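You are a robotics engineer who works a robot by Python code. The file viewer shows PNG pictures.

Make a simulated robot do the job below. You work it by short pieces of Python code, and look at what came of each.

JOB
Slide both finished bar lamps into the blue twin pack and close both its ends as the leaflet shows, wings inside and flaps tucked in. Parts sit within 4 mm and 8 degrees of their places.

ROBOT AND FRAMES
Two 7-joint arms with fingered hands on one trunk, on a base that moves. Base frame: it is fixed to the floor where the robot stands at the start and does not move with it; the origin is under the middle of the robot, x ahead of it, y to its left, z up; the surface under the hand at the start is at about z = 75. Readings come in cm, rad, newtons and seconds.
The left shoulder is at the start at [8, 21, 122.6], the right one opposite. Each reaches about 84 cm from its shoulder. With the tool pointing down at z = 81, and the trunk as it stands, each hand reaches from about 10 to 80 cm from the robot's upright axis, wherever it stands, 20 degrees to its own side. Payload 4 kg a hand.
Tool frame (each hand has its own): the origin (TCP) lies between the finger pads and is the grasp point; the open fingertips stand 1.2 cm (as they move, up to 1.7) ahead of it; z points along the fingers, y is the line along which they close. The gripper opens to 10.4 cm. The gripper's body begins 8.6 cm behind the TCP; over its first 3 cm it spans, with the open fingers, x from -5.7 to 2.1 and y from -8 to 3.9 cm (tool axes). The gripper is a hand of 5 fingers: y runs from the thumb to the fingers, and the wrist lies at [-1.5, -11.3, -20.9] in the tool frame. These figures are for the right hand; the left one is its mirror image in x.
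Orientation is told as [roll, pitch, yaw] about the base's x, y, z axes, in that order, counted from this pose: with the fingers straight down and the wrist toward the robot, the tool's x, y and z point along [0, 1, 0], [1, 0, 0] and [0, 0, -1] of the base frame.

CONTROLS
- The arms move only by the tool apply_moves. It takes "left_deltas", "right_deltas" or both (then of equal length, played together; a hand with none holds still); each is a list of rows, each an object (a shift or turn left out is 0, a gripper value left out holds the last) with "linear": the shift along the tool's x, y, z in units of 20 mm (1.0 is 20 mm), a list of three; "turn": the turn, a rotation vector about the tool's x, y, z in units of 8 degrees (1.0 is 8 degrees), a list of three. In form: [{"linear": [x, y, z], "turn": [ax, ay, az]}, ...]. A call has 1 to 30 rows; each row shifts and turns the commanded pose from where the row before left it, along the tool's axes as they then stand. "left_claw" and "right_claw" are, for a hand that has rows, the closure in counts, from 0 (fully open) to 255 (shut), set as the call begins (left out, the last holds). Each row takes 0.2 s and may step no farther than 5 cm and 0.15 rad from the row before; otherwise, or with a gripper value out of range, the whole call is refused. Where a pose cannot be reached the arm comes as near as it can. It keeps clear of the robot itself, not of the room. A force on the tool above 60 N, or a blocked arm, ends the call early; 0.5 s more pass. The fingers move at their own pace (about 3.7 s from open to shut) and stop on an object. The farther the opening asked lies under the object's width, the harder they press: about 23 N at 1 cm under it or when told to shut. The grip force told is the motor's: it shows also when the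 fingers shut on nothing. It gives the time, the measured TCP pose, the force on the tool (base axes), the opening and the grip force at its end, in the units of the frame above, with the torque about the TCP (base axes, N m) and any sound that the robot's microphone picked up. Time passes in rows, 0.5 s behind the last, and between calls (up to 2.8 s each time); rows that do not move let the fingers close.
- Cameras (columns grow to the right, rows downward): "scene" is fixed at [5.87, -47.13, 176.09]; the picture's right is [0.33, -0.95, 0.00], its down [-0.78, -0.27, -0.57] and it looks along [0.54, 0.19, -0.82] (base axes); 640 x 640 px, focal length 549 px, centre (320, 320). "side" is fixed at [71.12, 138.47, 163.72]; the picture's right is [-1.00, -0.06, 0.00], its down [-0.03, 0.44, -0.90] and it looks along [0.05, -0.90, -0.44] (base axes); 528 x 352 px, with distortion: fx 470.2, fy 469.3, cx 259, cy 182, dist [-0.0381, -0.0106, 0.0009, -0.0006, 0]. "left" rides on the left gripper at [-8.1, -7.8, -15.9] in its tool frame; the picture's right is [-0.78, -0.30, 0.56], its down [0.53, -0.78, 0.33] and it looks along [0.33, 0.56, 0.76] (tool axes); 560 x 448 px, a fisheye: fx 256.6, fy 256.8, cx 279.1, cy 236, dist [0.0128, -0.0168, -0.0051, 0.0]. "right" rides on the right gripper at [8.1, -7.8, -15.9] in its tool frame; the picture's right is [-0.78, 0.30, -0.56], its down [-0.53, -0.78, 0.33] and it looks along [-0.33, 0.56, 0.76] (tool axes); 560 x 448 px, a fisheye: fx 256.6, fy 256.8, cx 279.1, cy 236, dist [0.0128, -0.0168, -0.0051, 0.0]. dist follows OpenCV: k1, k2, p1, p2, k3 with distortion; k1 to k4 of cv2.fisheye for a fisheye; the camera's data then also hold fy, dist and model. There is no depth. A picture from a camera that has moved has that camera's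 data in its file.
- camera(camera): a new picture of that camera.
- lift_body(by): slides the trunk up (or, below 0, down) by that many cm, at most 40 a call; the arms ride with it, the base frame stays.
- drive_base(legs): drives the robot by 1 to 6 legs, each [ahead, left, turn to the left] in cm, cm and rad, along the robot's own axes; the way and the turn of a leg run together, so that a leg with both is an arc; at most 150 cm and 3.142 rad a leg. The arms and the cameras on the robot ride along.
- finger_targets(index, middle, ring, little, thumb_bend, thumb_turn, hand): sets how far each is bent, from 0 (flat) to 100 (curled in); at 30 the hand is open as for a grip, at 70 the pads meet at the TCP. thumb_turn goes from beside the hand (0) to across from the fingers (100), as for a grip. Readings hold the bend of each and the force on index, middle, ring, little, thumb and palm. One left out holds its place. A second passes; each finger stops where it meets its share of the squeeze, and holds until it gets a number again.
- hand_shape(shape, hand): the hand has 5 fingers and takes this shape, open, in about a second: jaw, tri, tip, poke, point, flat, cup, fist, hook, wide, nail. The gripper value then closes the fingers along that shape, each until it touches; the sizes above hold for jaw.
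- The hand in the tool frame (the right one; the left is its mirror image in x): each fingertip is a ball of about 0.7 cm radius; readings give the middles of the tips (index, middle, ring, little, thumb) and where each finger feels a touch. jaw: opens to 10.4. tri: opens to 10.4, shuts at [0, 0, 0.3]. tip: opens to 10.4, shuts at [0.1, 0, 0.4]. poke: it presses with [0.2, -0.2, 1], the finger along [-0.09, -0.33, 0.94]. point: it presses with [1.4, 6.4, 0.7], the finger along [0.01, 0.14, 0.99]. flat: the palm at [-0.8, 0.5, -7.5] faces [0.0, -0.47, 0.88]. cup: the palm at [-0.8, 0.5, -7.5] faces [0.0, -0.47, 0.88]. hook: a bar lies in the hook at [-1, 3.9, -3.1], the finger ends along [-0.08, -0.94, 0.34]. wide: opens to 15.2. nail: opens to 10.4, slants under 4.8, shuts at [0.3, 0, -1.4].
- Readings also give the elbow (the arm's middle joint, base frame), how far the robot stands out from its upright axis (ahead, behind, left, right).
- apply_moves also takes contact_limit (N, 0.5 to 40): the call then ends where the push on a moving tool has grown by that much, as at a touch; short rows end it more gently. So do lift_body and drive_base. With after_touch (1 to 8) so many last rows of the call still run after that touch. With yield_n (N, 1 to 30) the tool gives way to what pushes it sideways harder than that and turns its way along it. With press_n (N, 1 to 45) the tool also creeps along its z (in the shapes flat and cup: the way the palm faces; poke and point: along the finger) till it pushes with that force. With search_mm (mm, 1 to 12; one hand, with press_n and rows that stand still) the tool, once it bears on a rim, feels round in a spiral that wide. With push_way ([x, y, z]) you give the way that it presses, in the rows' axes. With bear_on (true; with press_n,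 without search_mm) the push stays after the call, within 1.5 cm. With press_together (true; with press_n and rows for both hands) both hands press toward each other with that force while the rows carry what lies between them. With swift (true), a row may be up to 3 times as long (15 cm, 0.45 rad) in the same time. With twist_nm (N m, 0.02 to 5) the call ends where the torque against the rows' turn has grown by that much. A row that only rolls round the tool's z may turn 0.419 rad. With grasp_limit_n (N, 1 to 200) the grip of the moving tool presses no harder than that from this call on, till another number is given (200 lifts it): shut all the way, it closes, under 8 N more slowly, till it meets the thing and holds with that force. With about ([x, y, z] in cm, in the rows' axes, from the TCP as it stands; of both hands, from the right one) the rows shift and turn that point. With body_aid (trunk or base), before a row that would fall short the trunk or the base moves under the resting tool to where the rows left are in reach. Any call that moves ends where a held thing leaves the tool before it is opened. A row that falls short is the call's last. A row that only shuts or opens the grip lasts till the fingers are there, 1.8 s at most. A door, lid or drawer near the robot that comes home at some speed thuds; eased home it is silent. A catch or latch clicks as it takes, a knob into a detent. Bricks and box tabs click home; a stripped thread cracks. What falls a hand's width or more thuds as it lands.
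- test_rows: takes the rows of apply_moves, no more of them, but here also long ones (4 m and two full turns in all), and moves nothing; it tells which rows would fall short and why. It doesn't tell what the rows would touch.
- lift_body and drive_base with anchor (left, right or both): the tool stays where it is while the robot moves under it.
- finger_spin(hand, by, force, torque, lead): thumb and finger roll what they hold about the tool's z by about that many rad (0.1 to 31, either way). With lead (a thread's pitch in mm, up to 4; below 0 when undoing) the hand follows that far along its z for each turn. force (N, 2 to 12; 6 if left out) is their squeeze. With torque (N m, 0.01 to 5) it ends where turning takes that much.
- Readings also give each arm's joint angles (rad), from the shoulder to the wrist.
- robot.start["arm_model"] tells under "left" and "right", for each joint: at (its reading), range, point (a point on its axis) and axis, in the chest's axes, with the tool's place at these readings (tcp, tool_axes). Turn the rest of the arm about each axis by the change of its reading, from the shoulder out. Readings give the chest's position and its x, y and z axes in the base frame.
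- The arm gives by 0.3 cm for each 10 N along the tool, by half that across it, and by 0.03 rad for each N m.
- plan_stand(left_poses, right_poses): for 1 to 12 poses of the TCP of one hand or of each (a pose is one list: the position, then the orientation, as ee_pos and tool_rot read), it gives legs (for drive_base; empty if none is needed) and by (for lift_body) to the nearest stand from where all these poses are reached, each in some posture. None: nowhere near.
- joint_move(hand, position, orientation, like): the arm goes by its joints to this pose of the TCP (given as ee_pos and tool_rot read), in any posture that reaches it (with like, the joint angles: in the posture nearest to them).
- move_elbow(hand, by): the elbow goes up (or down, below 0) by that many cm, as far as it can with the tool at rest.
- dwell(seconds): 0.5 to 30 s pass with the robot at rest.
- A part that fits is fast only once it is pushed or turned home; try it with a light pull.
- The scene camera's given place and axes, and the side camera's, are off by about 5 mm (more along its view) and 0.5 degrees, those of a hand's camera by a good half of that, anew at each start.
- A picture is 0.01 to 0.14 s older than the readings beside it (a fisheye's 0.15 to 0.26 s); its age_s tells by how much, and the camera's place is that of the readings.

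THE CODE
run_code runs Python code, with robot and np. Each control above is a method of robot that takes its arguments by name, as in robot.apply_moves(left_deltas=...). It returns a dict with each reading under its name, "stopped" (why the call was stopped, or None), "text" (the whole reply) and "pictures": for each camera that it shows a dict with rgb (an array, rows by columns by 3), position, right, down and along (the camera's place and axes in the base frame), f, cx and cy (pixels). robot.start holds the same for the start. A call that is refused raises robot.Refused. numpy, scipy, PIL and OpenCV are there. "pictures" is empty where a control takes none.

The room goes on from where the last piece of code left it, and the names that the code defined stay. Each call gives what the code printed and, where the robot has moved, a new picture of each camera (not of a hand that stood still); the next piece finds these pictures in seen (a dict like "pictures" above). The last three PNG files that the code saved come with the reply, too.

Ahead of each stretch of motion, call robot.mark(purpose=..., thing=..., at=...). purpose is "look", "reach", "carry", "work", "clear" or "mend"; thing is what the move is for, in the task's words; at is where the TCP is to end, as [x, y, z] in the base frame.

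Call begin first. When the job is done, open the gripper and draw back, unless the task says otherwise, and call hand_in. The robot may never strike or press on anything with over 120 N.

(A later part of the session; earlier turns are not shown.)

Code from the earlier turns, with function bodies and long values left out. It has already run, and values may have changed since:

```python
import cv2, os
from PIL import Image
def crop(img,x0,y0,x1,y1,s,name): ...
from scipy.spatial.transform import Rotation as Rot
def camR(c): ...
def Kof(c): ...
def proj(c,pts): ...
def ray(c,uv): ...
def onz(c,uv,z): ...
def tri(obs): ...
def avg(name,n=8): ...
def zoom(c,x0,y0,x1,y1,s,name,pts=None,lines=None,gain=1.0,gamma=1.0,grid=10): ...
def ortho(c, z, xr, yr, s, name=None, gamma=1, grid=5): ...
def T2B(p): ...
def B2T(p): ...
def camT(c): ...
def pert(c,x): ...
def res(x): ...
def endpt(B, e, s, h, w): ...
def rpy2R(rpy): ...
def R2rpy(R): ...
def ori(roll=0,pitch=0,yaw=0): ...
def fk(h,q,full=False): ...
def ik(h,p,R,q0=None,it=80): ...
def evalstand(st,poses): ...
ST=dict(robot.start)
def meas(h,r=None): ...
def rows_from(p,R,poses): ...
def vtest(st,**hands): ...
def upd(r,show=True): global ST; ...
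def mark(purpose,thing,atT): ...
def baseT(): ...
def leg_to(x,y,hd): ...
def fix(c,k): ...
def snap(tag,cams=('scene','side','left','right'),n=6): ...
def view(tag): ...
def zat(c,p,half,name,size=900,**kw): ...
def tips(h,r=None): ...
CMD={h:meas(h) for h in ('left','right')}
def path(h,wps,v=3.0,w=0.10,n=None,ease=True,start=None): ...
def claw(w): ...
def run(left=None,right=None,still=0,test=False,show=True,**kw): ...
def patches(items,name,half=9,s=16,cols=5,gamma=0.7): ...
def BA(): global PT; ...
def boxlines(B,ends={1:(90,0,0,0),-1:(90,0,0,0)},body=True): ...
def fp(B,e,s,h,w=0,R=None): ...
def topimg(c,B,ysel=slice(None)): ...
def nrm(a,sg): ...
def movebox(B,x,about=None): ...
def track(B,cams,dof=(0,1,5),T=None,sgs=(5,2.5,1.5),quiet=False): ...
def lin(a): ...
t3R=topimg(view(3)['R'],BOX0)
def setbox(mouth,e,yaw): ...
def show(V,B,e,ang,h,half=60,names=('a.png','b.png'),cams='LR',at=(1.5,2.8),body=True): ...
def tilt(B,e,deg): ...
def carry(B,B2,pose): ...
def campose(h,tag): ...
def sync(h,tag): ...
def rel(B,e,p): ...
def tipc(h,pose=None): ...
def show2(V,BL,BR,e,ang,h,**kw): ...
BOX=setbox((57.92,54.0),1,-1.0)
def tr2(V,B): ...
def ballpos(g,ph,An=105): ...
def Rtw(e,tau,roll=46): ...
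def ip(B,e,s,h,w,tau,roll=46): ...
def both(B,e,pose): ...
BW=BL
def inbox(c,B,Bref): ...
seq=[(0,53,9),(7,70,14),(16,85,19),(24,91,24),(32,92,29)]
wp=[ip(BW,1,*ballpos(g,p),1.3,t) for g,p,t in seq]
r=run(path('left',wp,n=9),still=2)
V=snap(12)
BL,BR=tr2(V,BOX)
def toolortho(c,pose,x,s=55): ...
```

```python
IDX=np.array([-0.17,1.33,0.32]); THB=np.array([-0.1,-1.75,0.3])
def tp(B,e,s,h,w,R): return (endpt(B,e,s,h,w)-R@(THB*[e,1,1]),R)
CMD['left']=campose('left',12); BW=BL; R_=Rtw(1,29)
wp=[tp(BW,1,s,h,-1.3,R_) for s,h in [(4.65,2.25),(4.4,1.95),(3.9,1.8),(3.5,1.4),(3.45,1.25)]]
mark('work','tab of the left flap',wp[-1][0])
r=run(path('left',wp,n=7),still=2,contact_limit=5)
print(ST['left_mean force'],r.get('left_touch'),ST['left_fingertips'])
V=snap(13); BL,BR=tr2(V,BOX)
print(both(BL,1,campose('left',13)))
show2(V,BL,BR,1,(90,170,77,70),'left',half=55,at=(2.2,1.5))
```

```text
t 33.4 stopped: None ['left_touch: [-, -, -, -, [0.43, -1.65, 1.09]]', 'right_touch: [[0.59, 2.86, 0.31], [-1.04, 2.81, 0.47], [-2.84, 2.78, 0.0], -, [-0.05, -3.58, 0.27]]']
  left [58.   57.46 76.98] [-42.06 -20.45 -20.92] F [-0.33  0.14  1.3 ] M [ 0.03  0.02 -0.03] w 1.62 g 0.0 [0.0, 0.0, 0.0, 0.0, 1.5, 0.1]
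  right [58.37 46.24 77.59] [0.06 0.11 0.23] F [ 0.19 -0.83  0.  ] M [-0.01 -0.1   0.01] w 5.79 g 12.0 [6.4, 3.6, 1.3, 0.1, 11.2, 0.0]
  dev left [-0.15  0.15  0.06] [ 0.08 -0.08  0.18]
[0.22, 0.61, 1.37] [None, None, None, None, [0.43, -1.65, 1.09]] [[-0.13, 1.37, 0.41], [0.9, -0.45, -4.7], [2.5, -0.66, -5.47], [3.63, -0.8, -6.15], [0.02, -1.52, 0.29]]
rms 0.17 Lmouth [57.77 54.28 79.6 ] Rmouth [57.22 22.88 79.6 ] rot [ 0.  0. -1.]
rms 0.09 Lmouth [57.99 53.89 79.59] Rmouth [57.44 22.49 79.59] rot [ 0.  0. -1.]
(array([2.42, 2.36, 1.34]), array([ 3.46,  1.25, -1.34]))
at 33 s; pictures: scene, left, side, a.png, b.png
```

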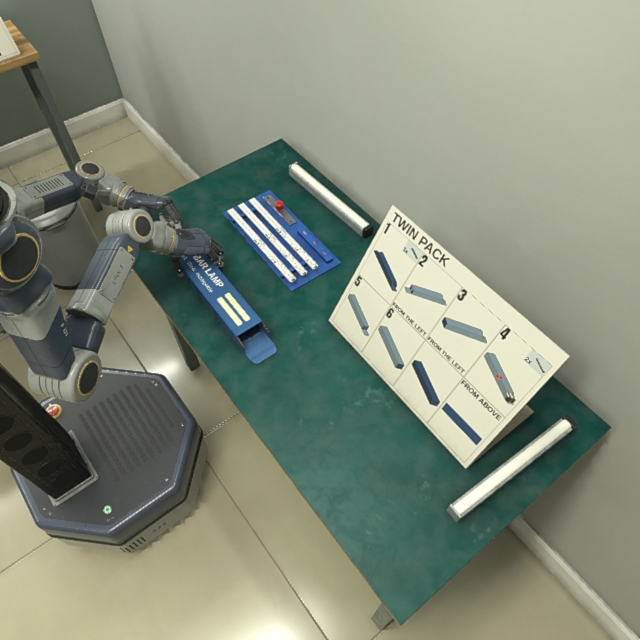

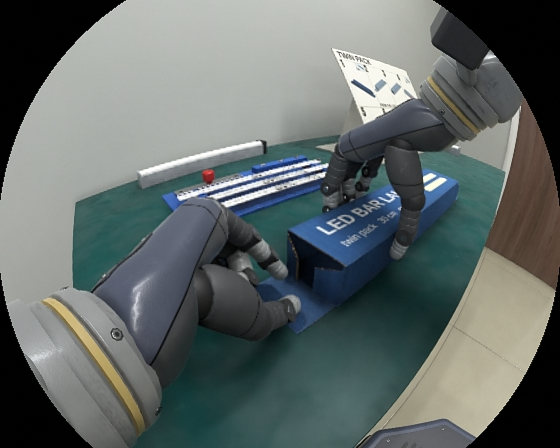

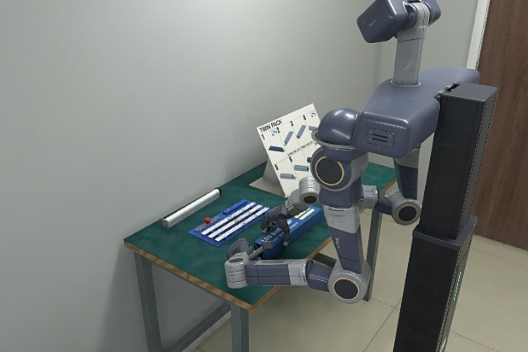

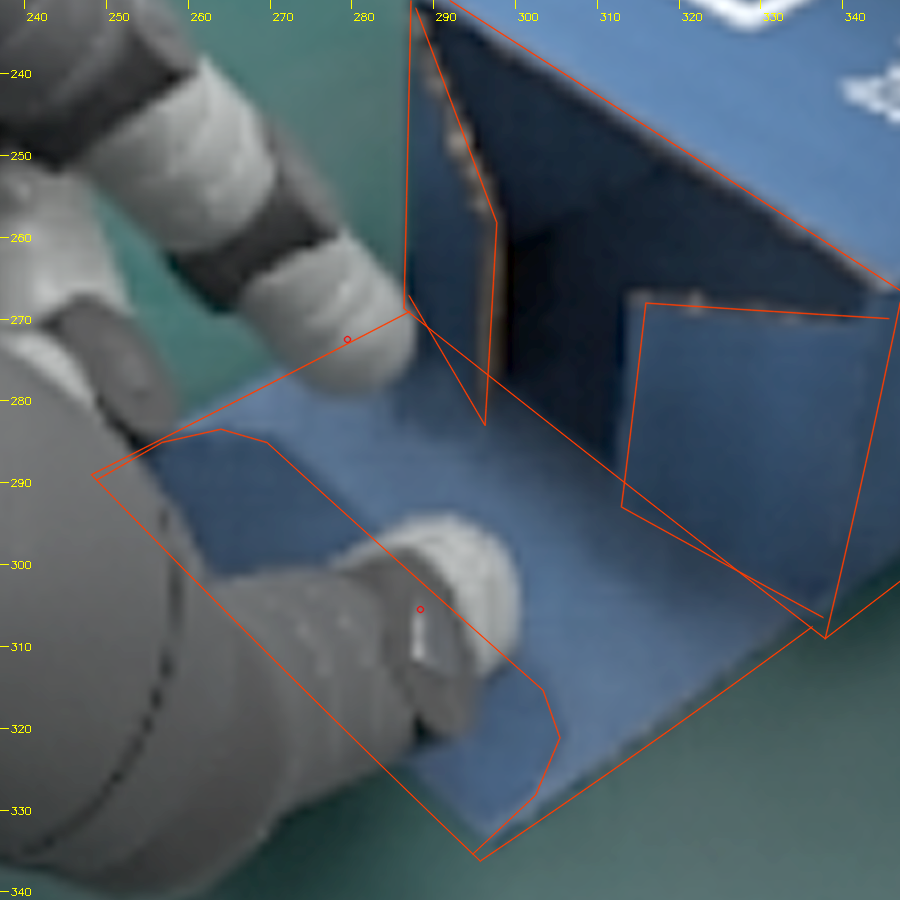

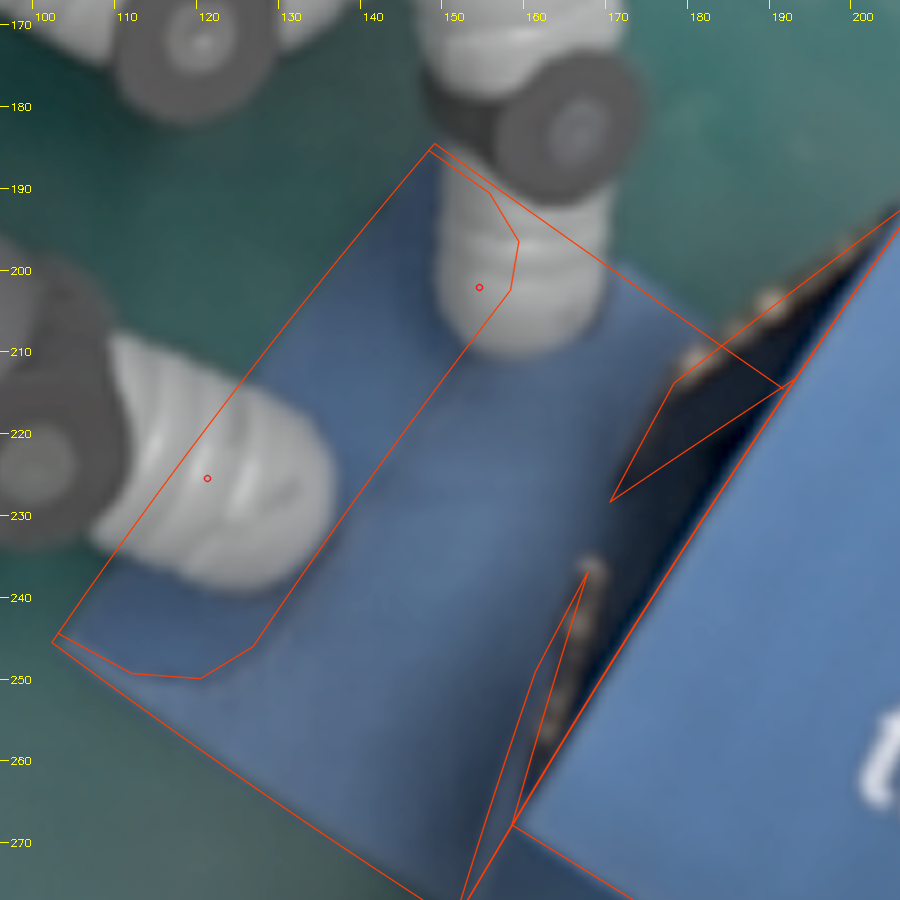

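```python
def Rshw(e,y,z):
    f=lambda v: np.array([v[2],e*v[0],v[1]],float)
    y=f(y); y/=np.linalg.norm(y); z=f(z); z-=y*(y@z); z/=np.linalg.norm(z)
    return np.array([np.cross(y,z),y,z]).T
RC=Rshw(1,(-0.27,0.577,0.77),(-0.66,-0.69,0.29))
print(np.degrees(Rot.from_matrix(RC@R_.T).magnitude()))
def thb(g): return np.array([-0.1,-1.68-(g-1.6)/2,0.3])
def idx(g): return np.array([-0.17,1.35+(g-1.6)/2,0.32])
def tp(B,e,s,h,w,R,g): return (endpt(B,e,s,h,w)-R@(thb(g)*[e,1,1]),R)
def both(B,e,pose,g): return rel(B,e,pose[0]+pose[1]@(idx(g)*[e,1,1])),rel(B,e,pose[0]+pose[1]@(thb(g)*[e,1,1]))
CMD['left']=campose('left',13); BW=BL
mark('work','left flap',tp(tilt(BW,1,5),1,3.7,-1.2,-1.5,RC,4.7)[0])
pl=[tp(BW,1,3.45,1.1,-1.34,R_,1.6)]*2
pl+=path('left',[tp(BW,1,4.0,1.9,-1.3,R_,1.6),tp(BW,1,5.7,2.35,-0.4,RC,1.6)],n=5,start=pl[-1])
r=run(pl)
CMD['right']=campose('right',13); HOLD=CMD['right']
angs=[0.1,0.7,1.9,3.3,4.5,5,5,5,5]
sh=[(6.1,1.4),(6.1,1.0),(6.05,0.3),(5.9,-0.6),(5.5,-1.3),(4.8,-1.55),(4.1,-1.5),(3.75,-1.25),(3.7,-1.0)]
pl=[tp(tilt(BW,1,a),1,*q,-1.55,RC,4.7) for a,q in zip(angs,sh)]
pr=[carry(BR,tilt(BR,1,a),HOLD) for a in angs]
r=run(pl,pr,still=1,left_claw=claw(4.7))
V=snap(14); BL,BR=tr2(V,tilt(BOX,1,5))
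print(both(BL,1,campose('left',14),4.7),r.get('left_touch'))
show2(V,BL,BR,1,(88,92,77,70),'left',half=60,at=(2.2,1.5))
```

```text
18.59768762620567
t 35.3 stopped: None ['right_touch: [[0.64, 2.88, 0.45], [-1.03, 2.78, 0.39], [-2.83, 2.84, -0.03], -, [0.02, -3.6, 0.28]]']
  left [58.77 59.89 78.43] [-32.09 -35.29 -19.48] F [-0.39 -0.14 -0.7 ] M [-0.05  0.02  0.  ] w 1.7 g 0.1 [0.1, 0.0, 0.0, 0.0, 0.0, 0.0]
  right [58.38 46.26 77.58] [0.06 0.4  0.34] F [ 0.25 -0.56 -0.1 ] M [ 0.01 -0.   -0.01] w 5.79 g 11.8 [6.4, 3.5, 1.3, 0.1, 11.2, 0.1]
  dev left [ 0.04  0.1  -0.18] [-0.18  0.03 -0.29]
t 37.4 stopped: None ['right_touch: [[0.63, 2.88, 0.4], [-1.15, 2.79, 0.46], [-2.76, 2.76, -0.02], -, [-0.08, -3.54, 0.29]]']
  left [58.63 57.1  79.19] [-32.09 -34.95 -19.43] F [-0.2  -0.25  0.2 ] M [-0.01 -0.01  0.04] w 4.59 g 0.1 [0.0, 0.1, 0.0, 0.0, 0.1, 0.0]
  right [58.3  45.94 79.51] [5.1  0.   0.23] F [-0.8  -0.05  0.5 ] M [-0.01 -0.01  0.02] w 5.79 g 12.0 [6.2, 3.7, 1.3, 0.1, 11.2, 0.0]
  dev left [-0.11 -0.25 -0.02] [-0.06  0.36 -0.23]
  dev right [-0.02  0.3  -0.1 ] [ 0.05 -0.14  0.03]
rms 0.46 Lmouth [57.58 53.82 82.35] Rmouth [57.03 22.54 79.62] rot [ 5.   -0.04 -1.  ]
rms 0.13 Lmouth [58.13 53.47 82.26] Rmouth [57.59 22.19 79.52] rot [ 5.   -0.04 -1.  ]
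(array([2.11, 2.64, 3.28]), array([ 3.45, -1.03, -1.45])) None
at 38 s; pictures: scene, right, left, side, a.png, b.png
```

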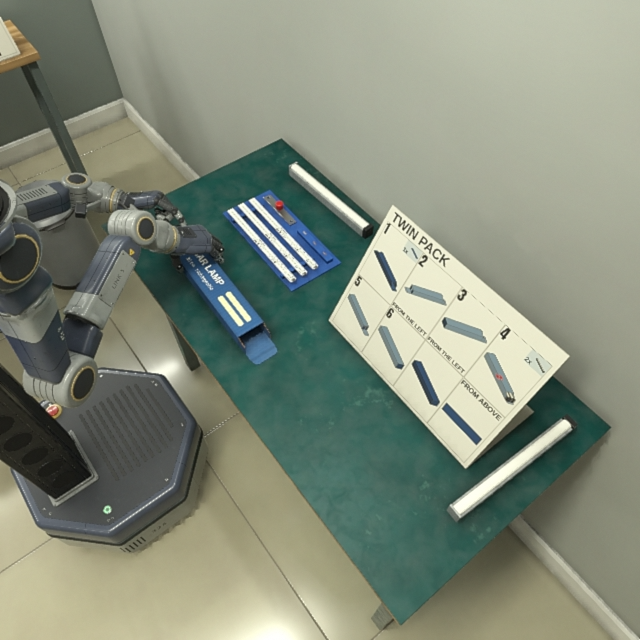

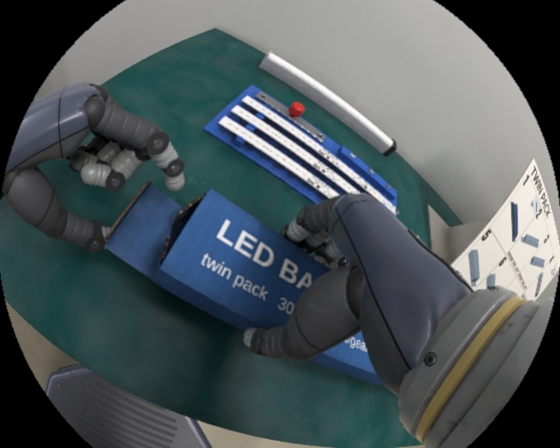

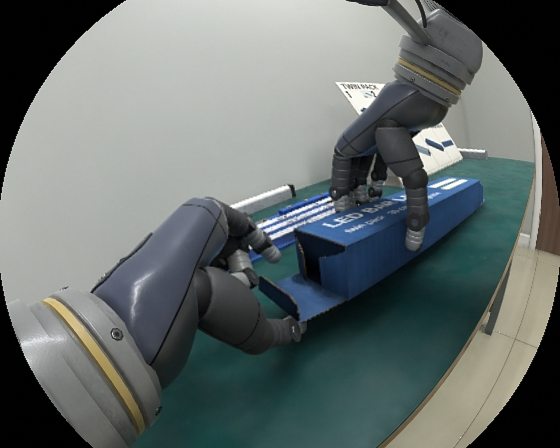

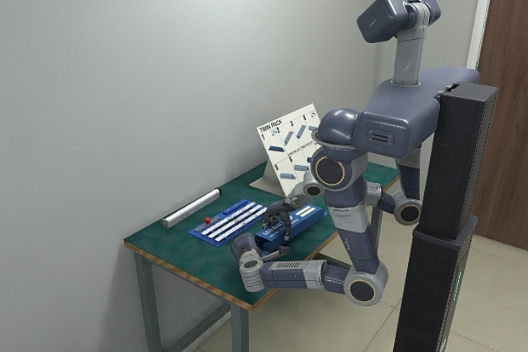

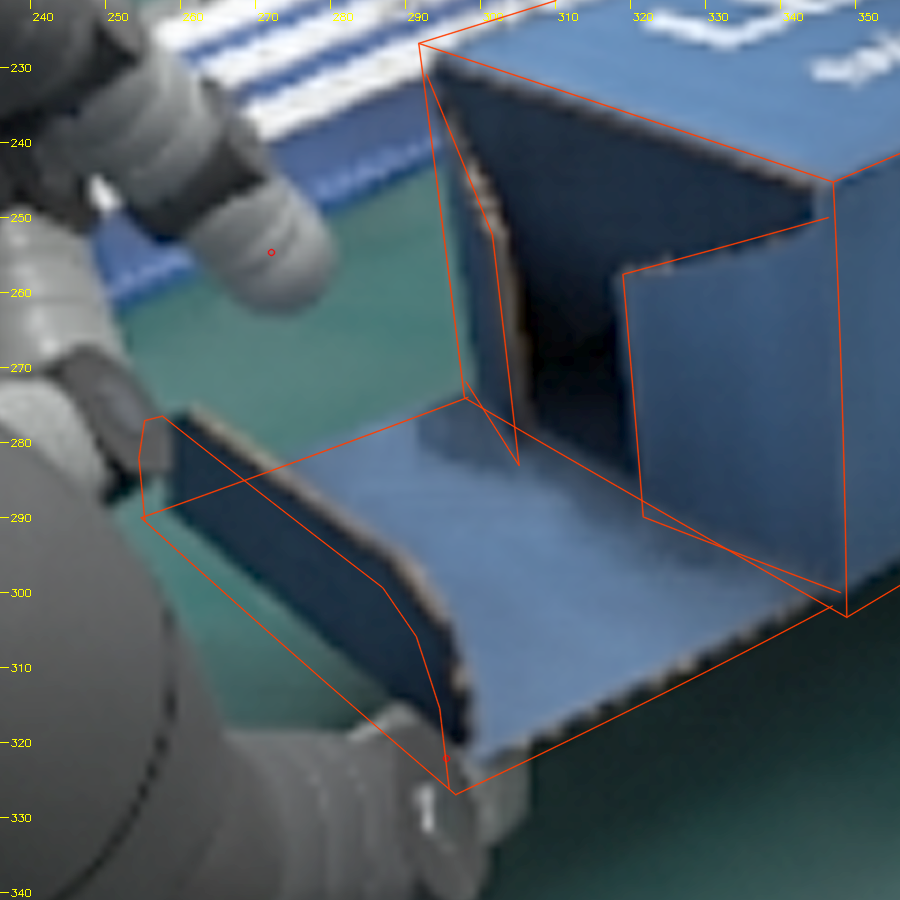

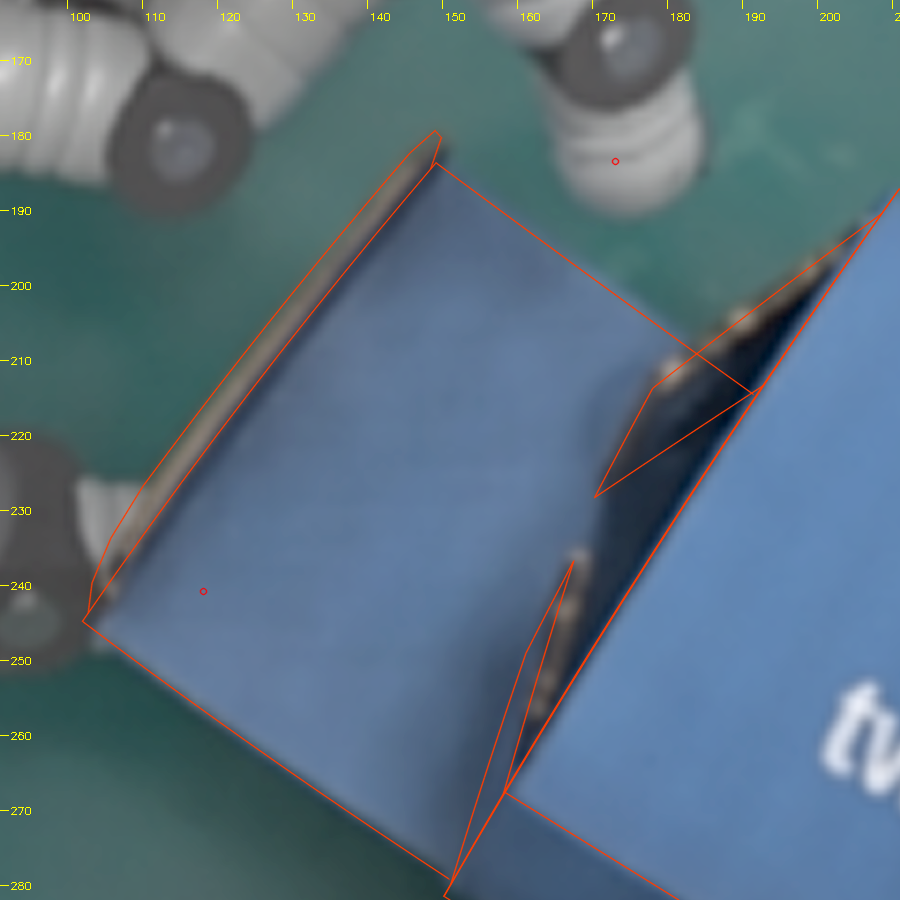

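```python
BW=movebox(BR,np.array([-0.3,0.27,0,0,0,0])); CMD['left']=campose('left',14); print(both(BW,1,CMD['left'],4.7))
def lidpt(g,l,m): g=np.radians(g); return np.array([0.04,0.08])+l*np.array([np.cos(g),np.sin(g)])+m*np.array([-np.sin(g),np.cos(g)])
wp=[tp(BW,1,*lidpt(g,3.5,-0.85),-1.65,RC,4.7) for g in (12,25,38,50)]
mark('work','left flap',wp[-1][0])
r=run(path('left',wp,n=8),still=2,contact_limit=4)
print(r.get('left_mean force'),r.get('left_touch'))
V=snap(15); BR=track(tilt(BOX,1,5),[(V['R'],7.5,15.2)],T=t3R,dof=(0,1,2)); BL=movebox(BR,np.array([-0.3,0.27,0,0,0,0]))
print(both(BL,1,campose('left',15),4.7))
show2(V,BL,BR,1,(40,90,82,82),'left',half=55,at=(1.8,2.5))
```

```text
(array([2.19, 2.73, 3.02]), array([ 3.53, -0.94, -1.71]))
t 39.7 stopped: stopped in row 8 (left hand): the force on the tool changed by as much as was asked; the commanded pose now lies on the row's line, as far along as the tool got ['left_touch: [-, -, -, -, [-0.53, -2.86, -0.11]]', 'right_touch: [[0.62, 2.8, 0.46], [-1.06, 2.8, 0.42], [-2.76, 2.77, -0.05], -, [-0.02, -3.66, 0.34]]']
  left [58.8  56.77 81.85] [-31.57 -35.29 -19.31] F [-0.3   1.72 -2.5 ] M [ 0.01 -0.07 -0.05] w 4.83 g 0.1 [0.0, 0.0, 0.0, 0.0, 3.0, 0.1]
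  right [58.47 45.87 79.86] [5.21 0.   0.23] F [ 0.4  -2.25  3.1 ] M [0.03 0.02 0.  ] w 5.79 g 11.8 [6.7, 3.7, 1.3, 0.1, 11.8, 0.0]
  dev left [ 0.1   0.48 -0.44] [ 0.22 -0.11  0.18]
None [None, None, None, None, [-0.53, -2.86, -0.11]]
rms 0.10 Lmouth [58.22 53.39 82.52] Rmouth [57.68 22.12 79.78] rot [ 5.   -0.04 -1.  ]
(array([1.94, 5.17, 3.  ]), array([ 3.26,  1.48, -1.72]))
at 40 s; pictures: scene, right, left, side, a.png, b.png
```

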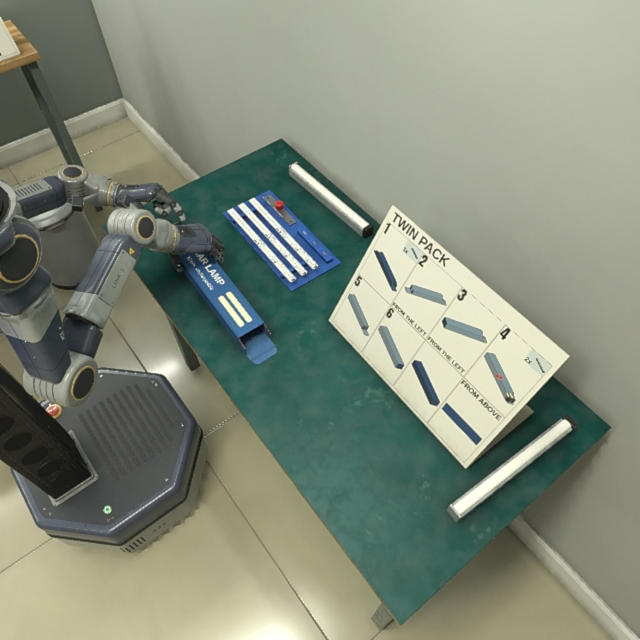

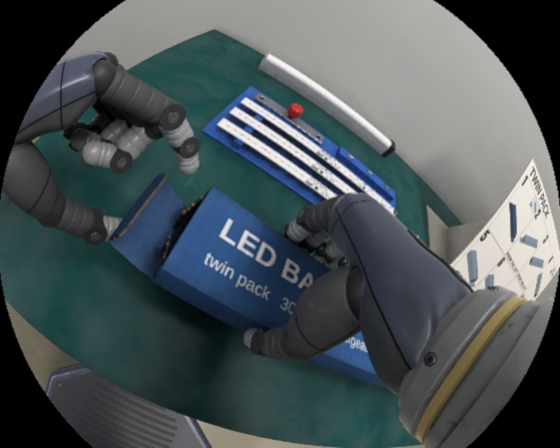

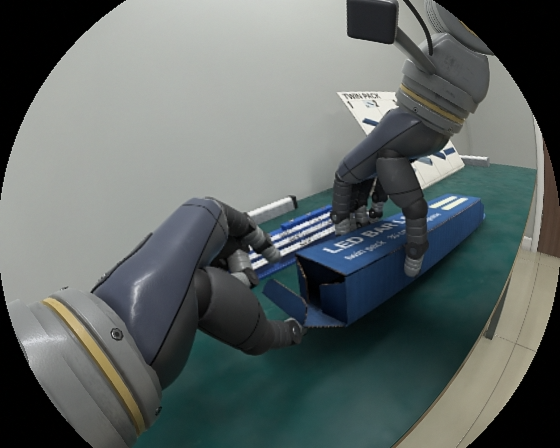

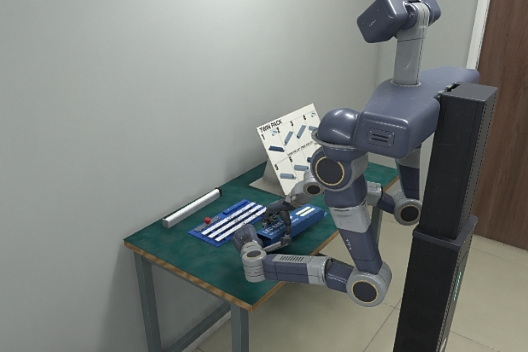

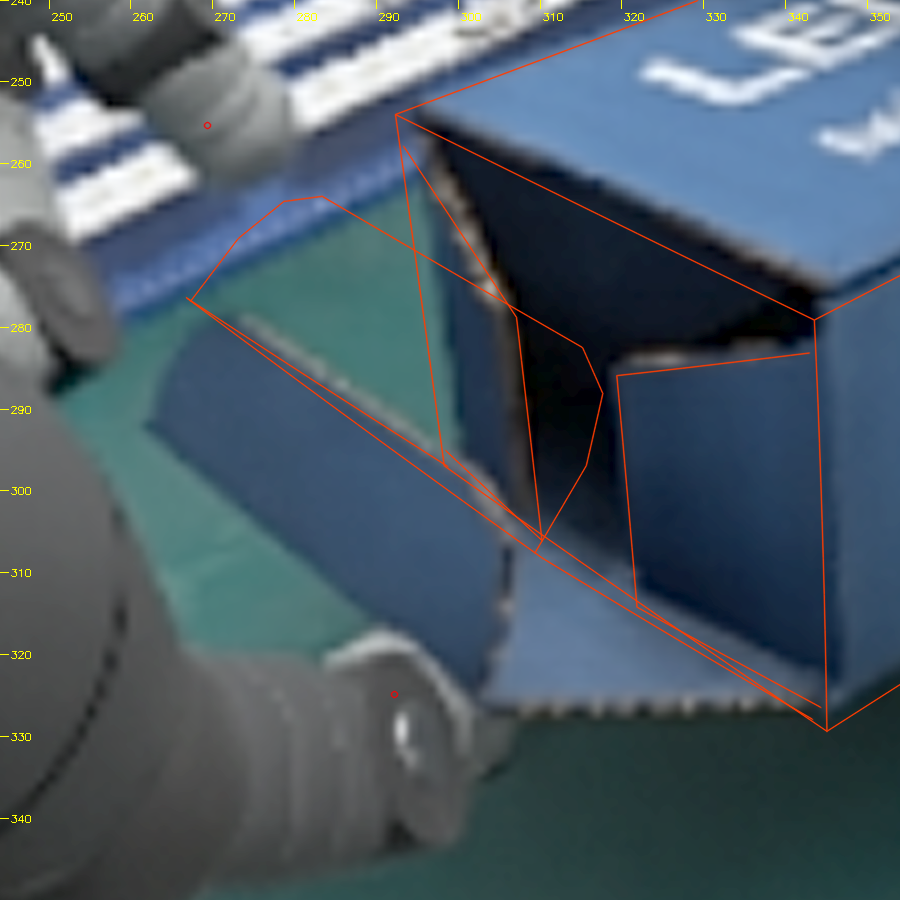

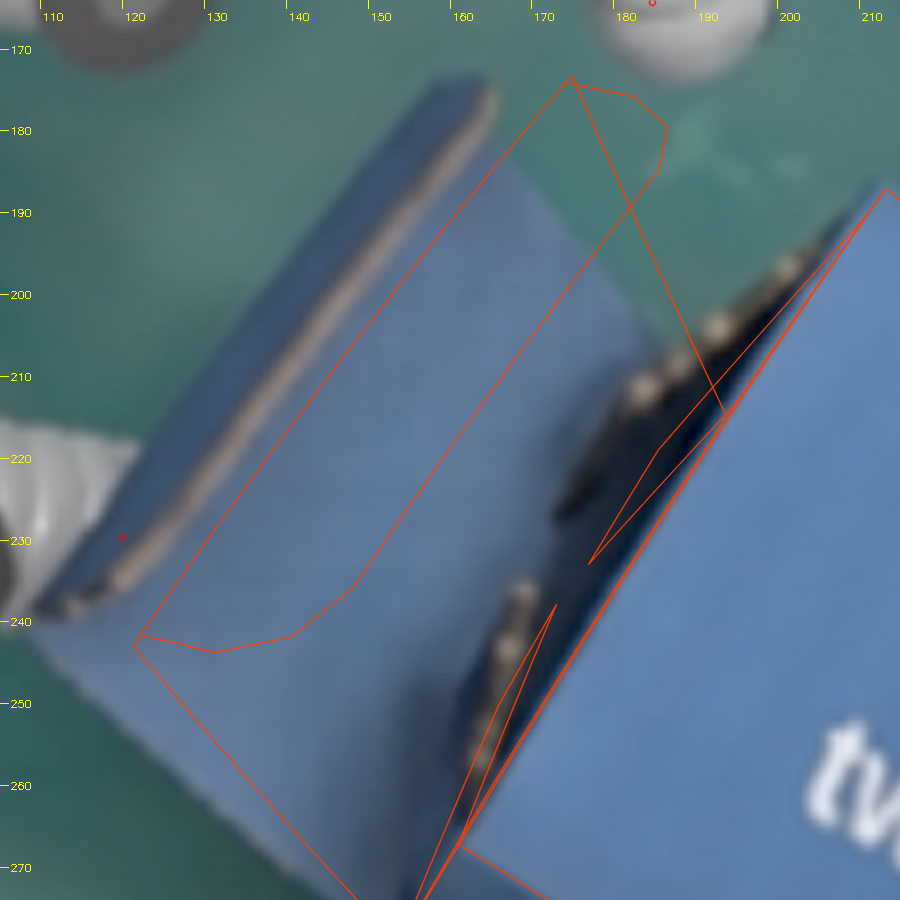

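```python
def RPD(B,e,beta):
    b=np.radians(beta); return B['R']@Rshw(e,(-np.sin(b),np.cos(b),0),(-np.cos(b),-np.sin(b),0))
def at(B,e,shw,R,off): return (endpt(B,e,*shw)-R@(np.array(off)*[e,1,1]),R)
CMD['left']=campose('left',15)
R62=RPD(BW,1,62)
goal=at(BW,1,(2.0,5.0,-1.3),R62,idx(4.7))
pl=path('left',[goal],n=10)
for q in pl: print(both(BW,1,q,4.7))
run(pl+path('left',[at(BW,1,(0.85,2,-1.3),R62,(-0.15,1.5,0.32)),at(BW,1,(1,4.8,-1.3),RPD(BW,1,35),(-0.15,1.5,0.32))],start=pl[-1],n=10),test=True)
mark('reach','left wings and flap',goal[0])
r=run(pl)
r=upd(robot.finger_targets(hand='left',index=64,ring=64))
print(ST['left_bend'],ST['left_fingertips'],ST['left_joint angles'])
V=snap(16); BL,BR=tr2(V,BW)
show2(V,BL,BR,1,(74,90,77,70),'left',half=65,at=(2.5,3))
```

```text
(array([1.85, 5.45, 2.93]), array([ 3.45,  1.71, -1.66]))
(array([1.77, 5.48, 2.56]), array([ 3.95,  1.67, -1.72]))
(array([1.69, 5.49, 2.1 ]), array([ 4.53,  1.65, -1.75]))
(array([1.64, 5.48, 1.6 ]), array([ 5.09,  1.66, -1.74]))
(array([1.63, 5.43, 1.08]), array([ 5.61,  1.69, -1.69]))
(array([1.65, 5.37, 0.54]), array([ 6.1 ,  1.75, -1.62]))
(array([ 1.71,  5.28, -0.02]), array([ 6.56,  1.84, -1.52]))
(array([ 1.81,  5.17, -0.58]), array([ 6.97,  1.96, -1.4 ]))
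(array([ 1.93,  5.06, -1.07]), array([ 7.29,  2.08, -1.28]))
(array([ 2. ,  5. , -1.3]), array([ 7.42,  2.14, -1.23]))
20 rows every row is in reach
t 42.1 stopped: None ['right_touch: [[0.62, 2.8, 0.44], [-1.24, 2.82, 0.36], [-2.69, 2.82, -0.02], -, [0.02, -3.64, 0.26]]']
  left [56.81 58.59 82.23] [  0.23 -23.09 -91.1 ] F [-0.06  0.08  0.2 ] M [ 0.03 -0.01 -0.03] w 4.73 g 0.0 [0.0, 0.1, 0.0, 0.0, 0.0, 0.1]
  right [58.55 45.78 79.7 ] [5.1  0.   0.17] F [ 0.22 -0.33  0.5 ] M [ 0.03 -0.01  0.01] w 5.77 g 12.5 [6.2, 3.6, 1.2, 0.0, 10.9, 0.0]
  dev left [0.02 0.09 0.12] [-0.09 -0.21 -0.01]
t 43.4 stopped: None ['right_touch: [[0.55, 2.83, 0.42], [-1.21, 2.79, 0.38], [-2.78, 2.76, -0.03], -, [-0.03, -3.62, 0.22]]']
  left [56.82 58.59 82.24] [  0.23 -23.2  -90.99] F [-0.11 -0.55  0.1 ] M [-0.01 -0.03  0.  ] w 3.22 g 0.1 [0.0, 0.0, 0.0, 0.0, 0.1, 0.0]
  right [58.55 45.78 79.7 ] [5.1  0.   0.17] F [-0.23 -0.75 -0.7 ] M [-0.03 -0.02  0.03] w 5.77 g 11.7 [6.1, 3.6, 1.2, 0.0, 10.8, 0.0]
[64.0, 93.0, 87.0, 96.0, 53.0, 100.0] [[-0.58, 1.57, 0.44], [0.9, -0.45, -4.7], [2.68, -0.41, -4.14], [3.63, -0.8, -6.15], [0.02, -3.23, 0.28]] [0.07, 0.208, 0.169, 1.44, 1.016, -1.834, -1.644]
rms 1.02 Lmouth [57.9  53.76 82.36] Rmouth [57.36 22.48 79.63] rot [ 5.   -0.04 -1.  ]
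rms 0.13 Lmouth [57.99 53.4  82.3 ] Rmouth [57.44 22.12 79.56] rot [ 5.   -0.04 -1.  ]
at 43 s; pictures: scene, left, side, a.png, b.png
```

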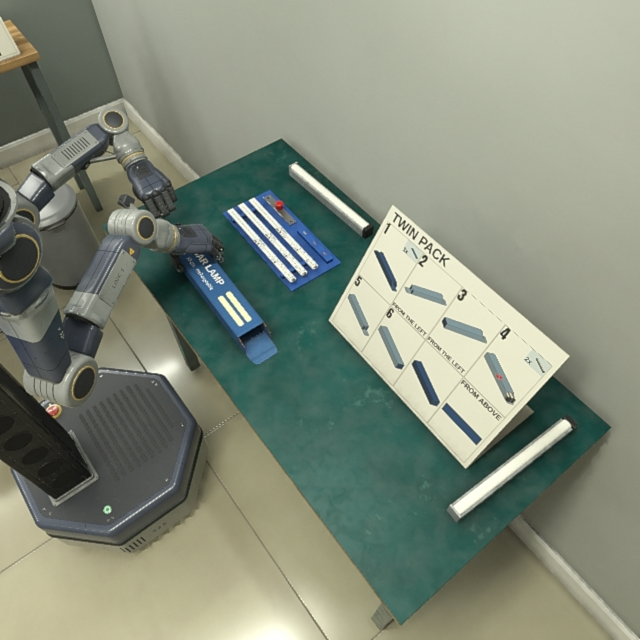

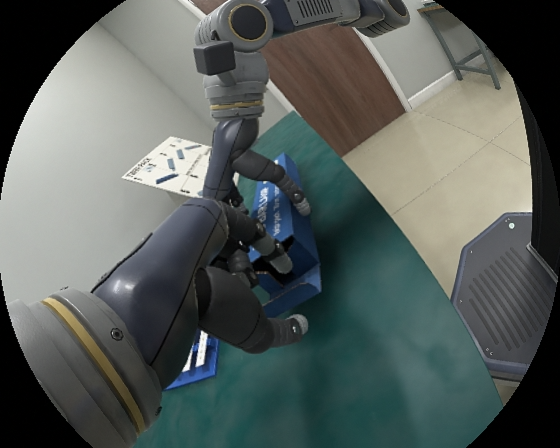

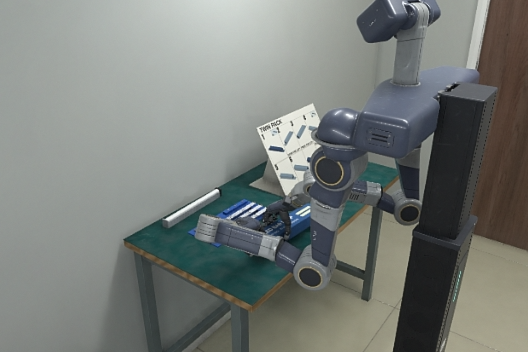

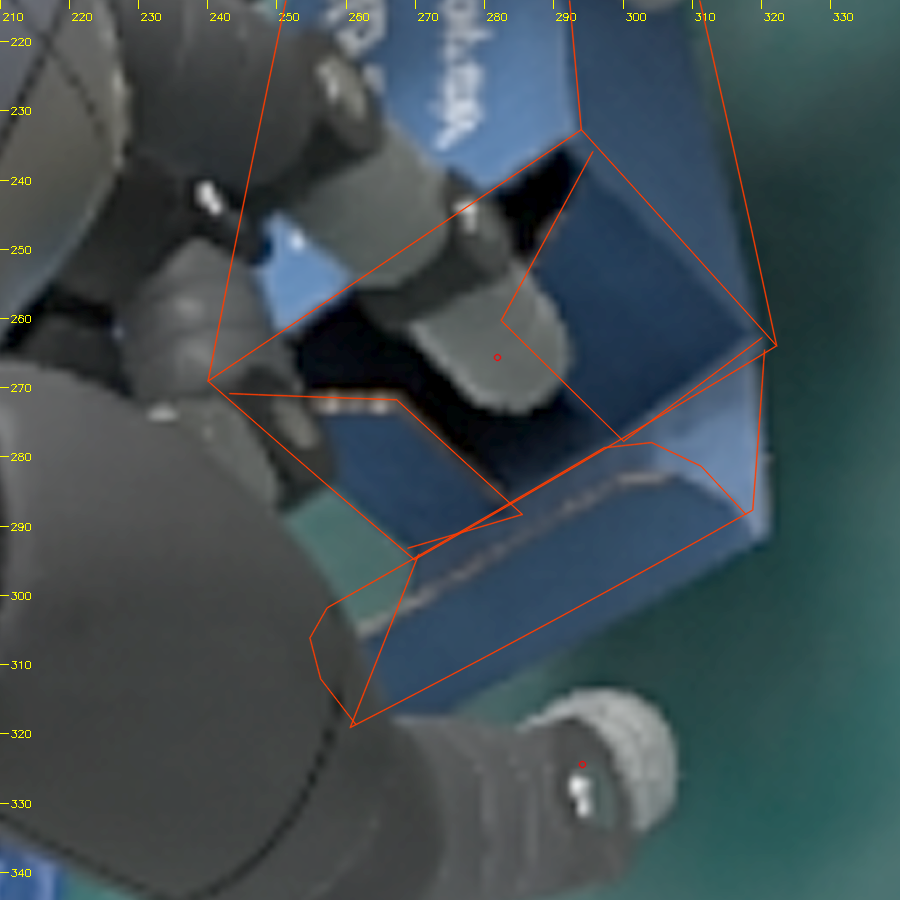

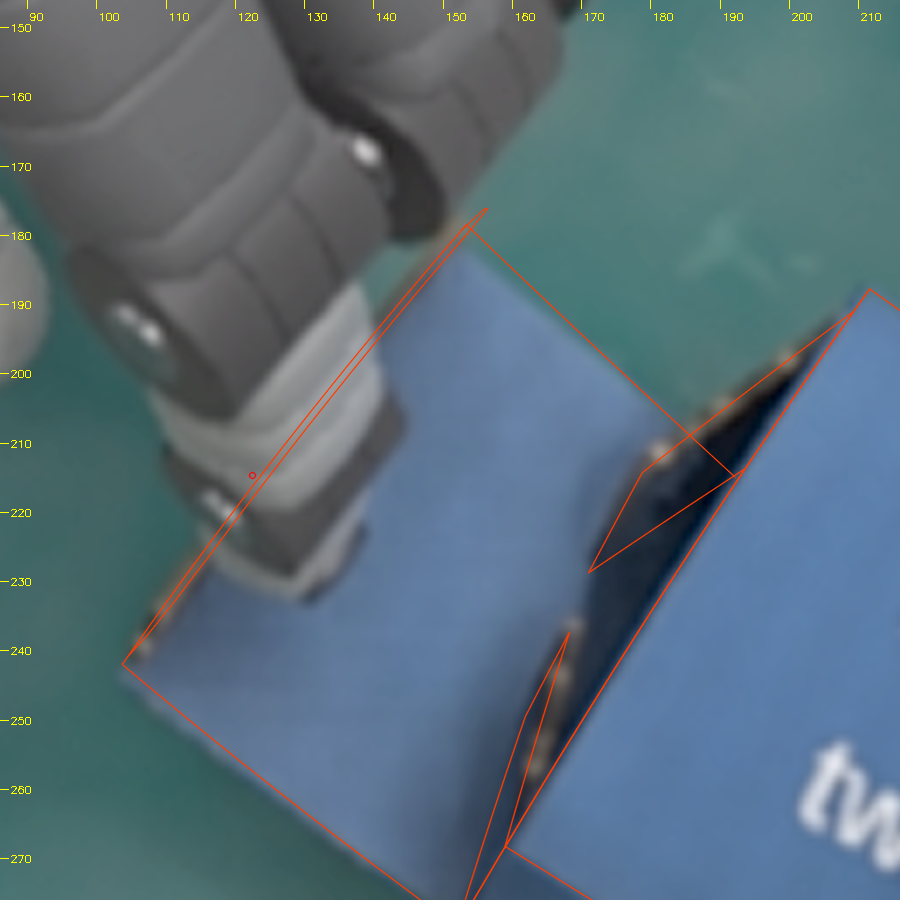

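```python
BW=movebox(BR,np.array([-0.1,0.3,0,0,0,0])); CMD['left']=campose('left',16)
FI=np.array([-0.65,1.5,0.38])
def fing(B,e,pose,off=None): return rel(B,e,pose[0]+pose[1]@((FI if off is None else np.array(off))*[e,1,1]))
print(fing(BW,1,CMD['left']))
r=run(path('left',[at(BW,1,(2.05,4.3,-1.6),R62,FI)],n=7))
print(ST['left_bend'],ST['left_fingertips'])
V=snap(17); BR=track(BR,[(V['R'],7.5,15.2)],T=t3R,dof=(0,1,2)); BL=movebox(BR,np.array([-0.1,0.3,0,0,0,0]))
print(fing(BL,1,campose('left',17)))
show2(V,BL,BR,1,(79,91,77,70),'left',half=65,at=(2.5,3))
```

```text
[ 3.26  4.24 -1.8 ]
t 45.3 stopped: None ['right_touch: [[0.62, 2.74, 0.36], [-1.16, 2.74, 0.41], [-2.83, 2.76, 0.0], -, [-0.01, -3.62, 0.28]]']
  left [57.04 57.39 82.15] [  0.23 -23.2  -90.99] F [-0.36  0.36  0.9 ] M [-0.04 -0.01 -0.01] w 3.18 g 0.1 [0.1, 0.1, 0.0, 0.0, 0.1, 0.1]
  right [58.55 45.78 79.7 ] [5.1  0.   0.17] F [ 0.45  0.41 -0.5 ] M [-0.02  0.03  0.  ] w 5.8 g 12.2 [6.0, 3.7, 1.2, 0.1, 11.2, 0.0]
  dev left [0.04 0.08 0.09] [-0.21 -0.21  0.1 ]
[64.0, 93.0, 79.0, 96.0, 53.0, 100.0] [[-0.58, 1.57, 0.44], [0.9, -0.45, -4.7], [2.62, 0.05, -2.49], [3.7, -0.83, -6.2], [0.02, -3.23, 0.28]]
rms 0.14 Lmouth [57.97 53.4  82.31] Rmouth [57.43 22.13 79.57] rot [ 5.   -0.04 -1.  ]
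[ 1.89  4.41 -1.57]
at 45 s; pictures: scene, left, side, a.png, b.png
```

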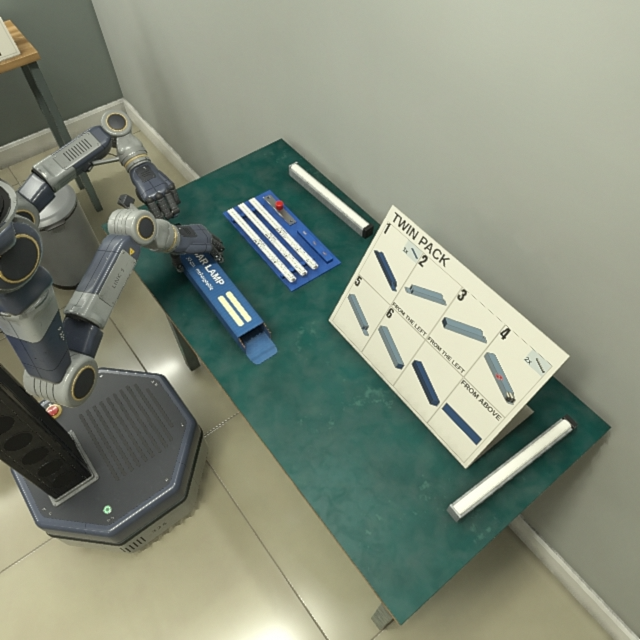

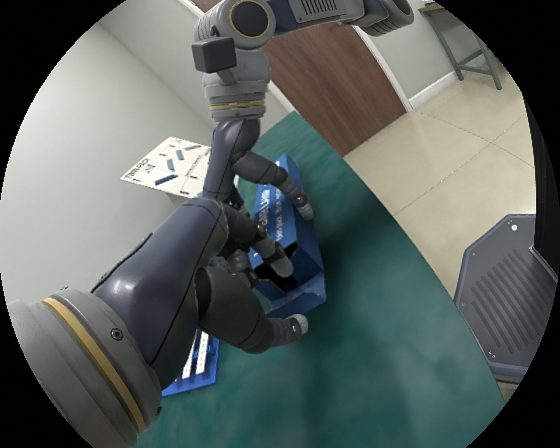

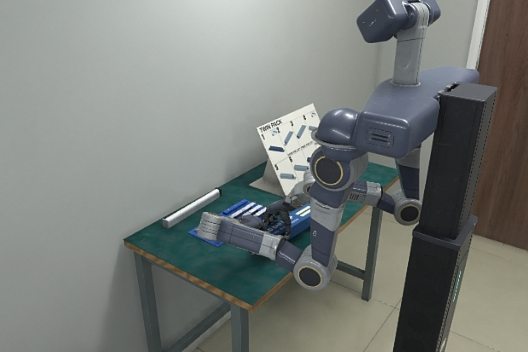

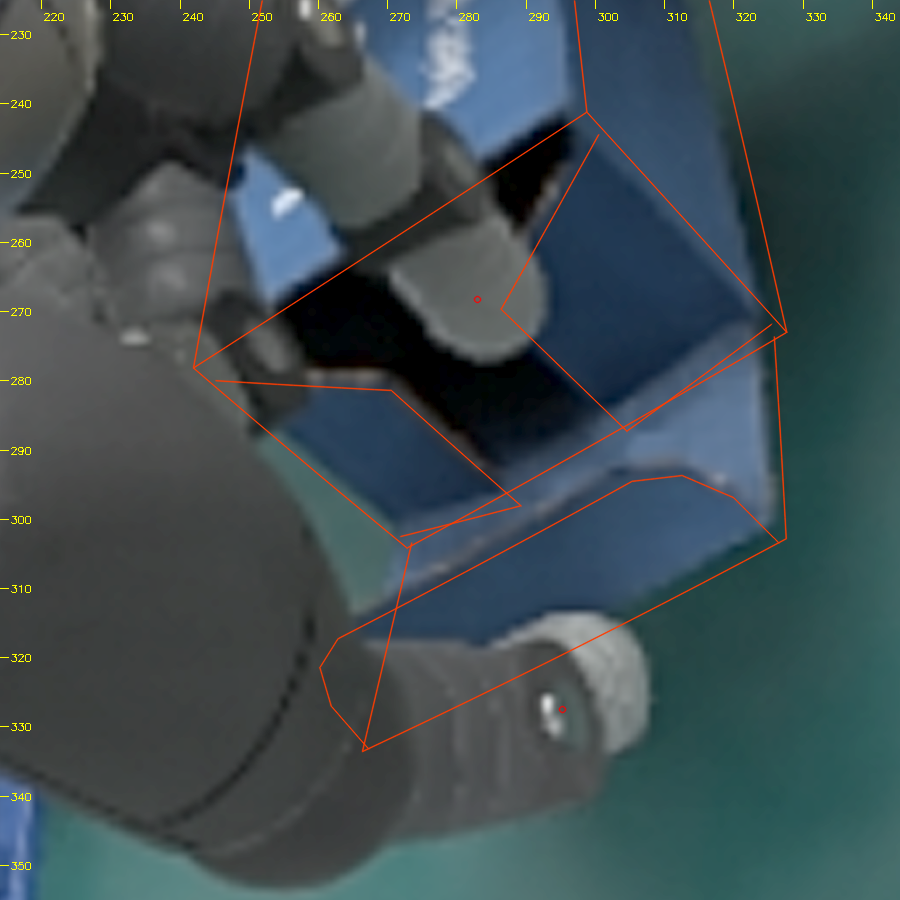

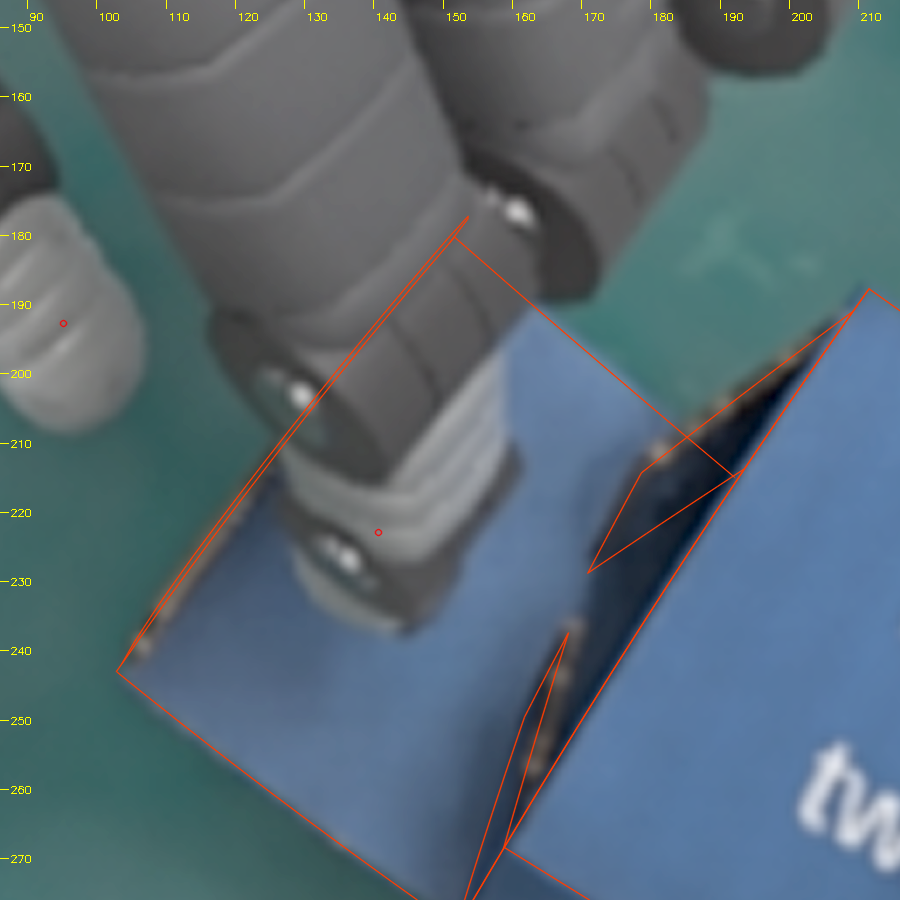

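```python
BW=movebox(BR,np.array([0.1,0.28,0,0,0,0])); CMD['left']=campose('left',17)
R58=RPD(BW,1,58)
goal=at(BW,1,(0.82,2.05,-1.68),R58,FI)
mark('work','left wings',goal[0])
pl=path('left',[at(BW,1,(1.85,2.35,-1.68),RPD(BW,1,59),FI),goal],n=11)
r=run(pl,still=1)
print(ST['left_bend'],ST['left_fingertips'],r.get('left_touch'))
def lookL(tag,ang,half=60,at_=(2,2.5),d=(0.1,0.28,0)):
    global V,BR,BL
    V=snap(tag); BR=track(BR,[(V['R'],7.5,15.2)],T=t3R,dof=(0,1,2)); BL=movebox(BR,np.array([*d,0,0,0]))
    cp=campose('left',tag); print('index',fing(BL,1,cp),'thumb',fing(BL,1,cp,ST['left_fingertips'][4]),'ring',fing(BL,1,cp,ST['left_fingertips'][2]))
    show2(V,BL,BR,1,ang,'left',half=half,at=at_)
lookL(18,(79,91,88,88))
```

```text
t 48.2 stopped: None ['right_touch: [[0.59, 2.85, 0.41], [-1.16, 2.77, 0.36], [-2.77, 2.74, 0.05], -, [0.01, -3.6, 0.3]]']
  left [57.21 56.42 79.51] [ -0.06 -26.64 -91.16] F [-0.36 -0.72  0.3 ] M [ 0.01  0.03 -0.02] w 3.19 g 0.3 [0.0, 0.0, 0.3, 0.0, 0.0, 0.1]
  right [58.55 45.77 79.7 ] [5.1  0.   0.17] F [-0.03 -0.5  -1.3 ] M [ 0.03  0.03 -0.03] w 5.8 g 12.2 [6.0, 3.8, 1.2, 0.0, 11.1, 0.1]
  dev left [ 0.12  0.18 -0.11] [ 0.36  0.04 -0.19]
[64.0, 93.0, 71.0, 96.0, 53.0, 100.0] [[-0.58, 1.57, 0.44], [0.9, -0.45, -4.7], [2.72, 0.9, -0.5], [3.7, -0.83, -6.2], [0.02, -3.23, 0.28]] None
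rms 0.12 Lmouth [57.96 53.4  82.31] Rmouth [57.41 22.13 79.57] rot [ 5.   -0.04 -1.  ]
index [ 0.85  2.03 -1.6 ] thumb [ 4.92 -0.37 -0.92] ring [1.81 2.46 1.77]
at 49 s; pictures: scene, left, side, a.png, b.png
```

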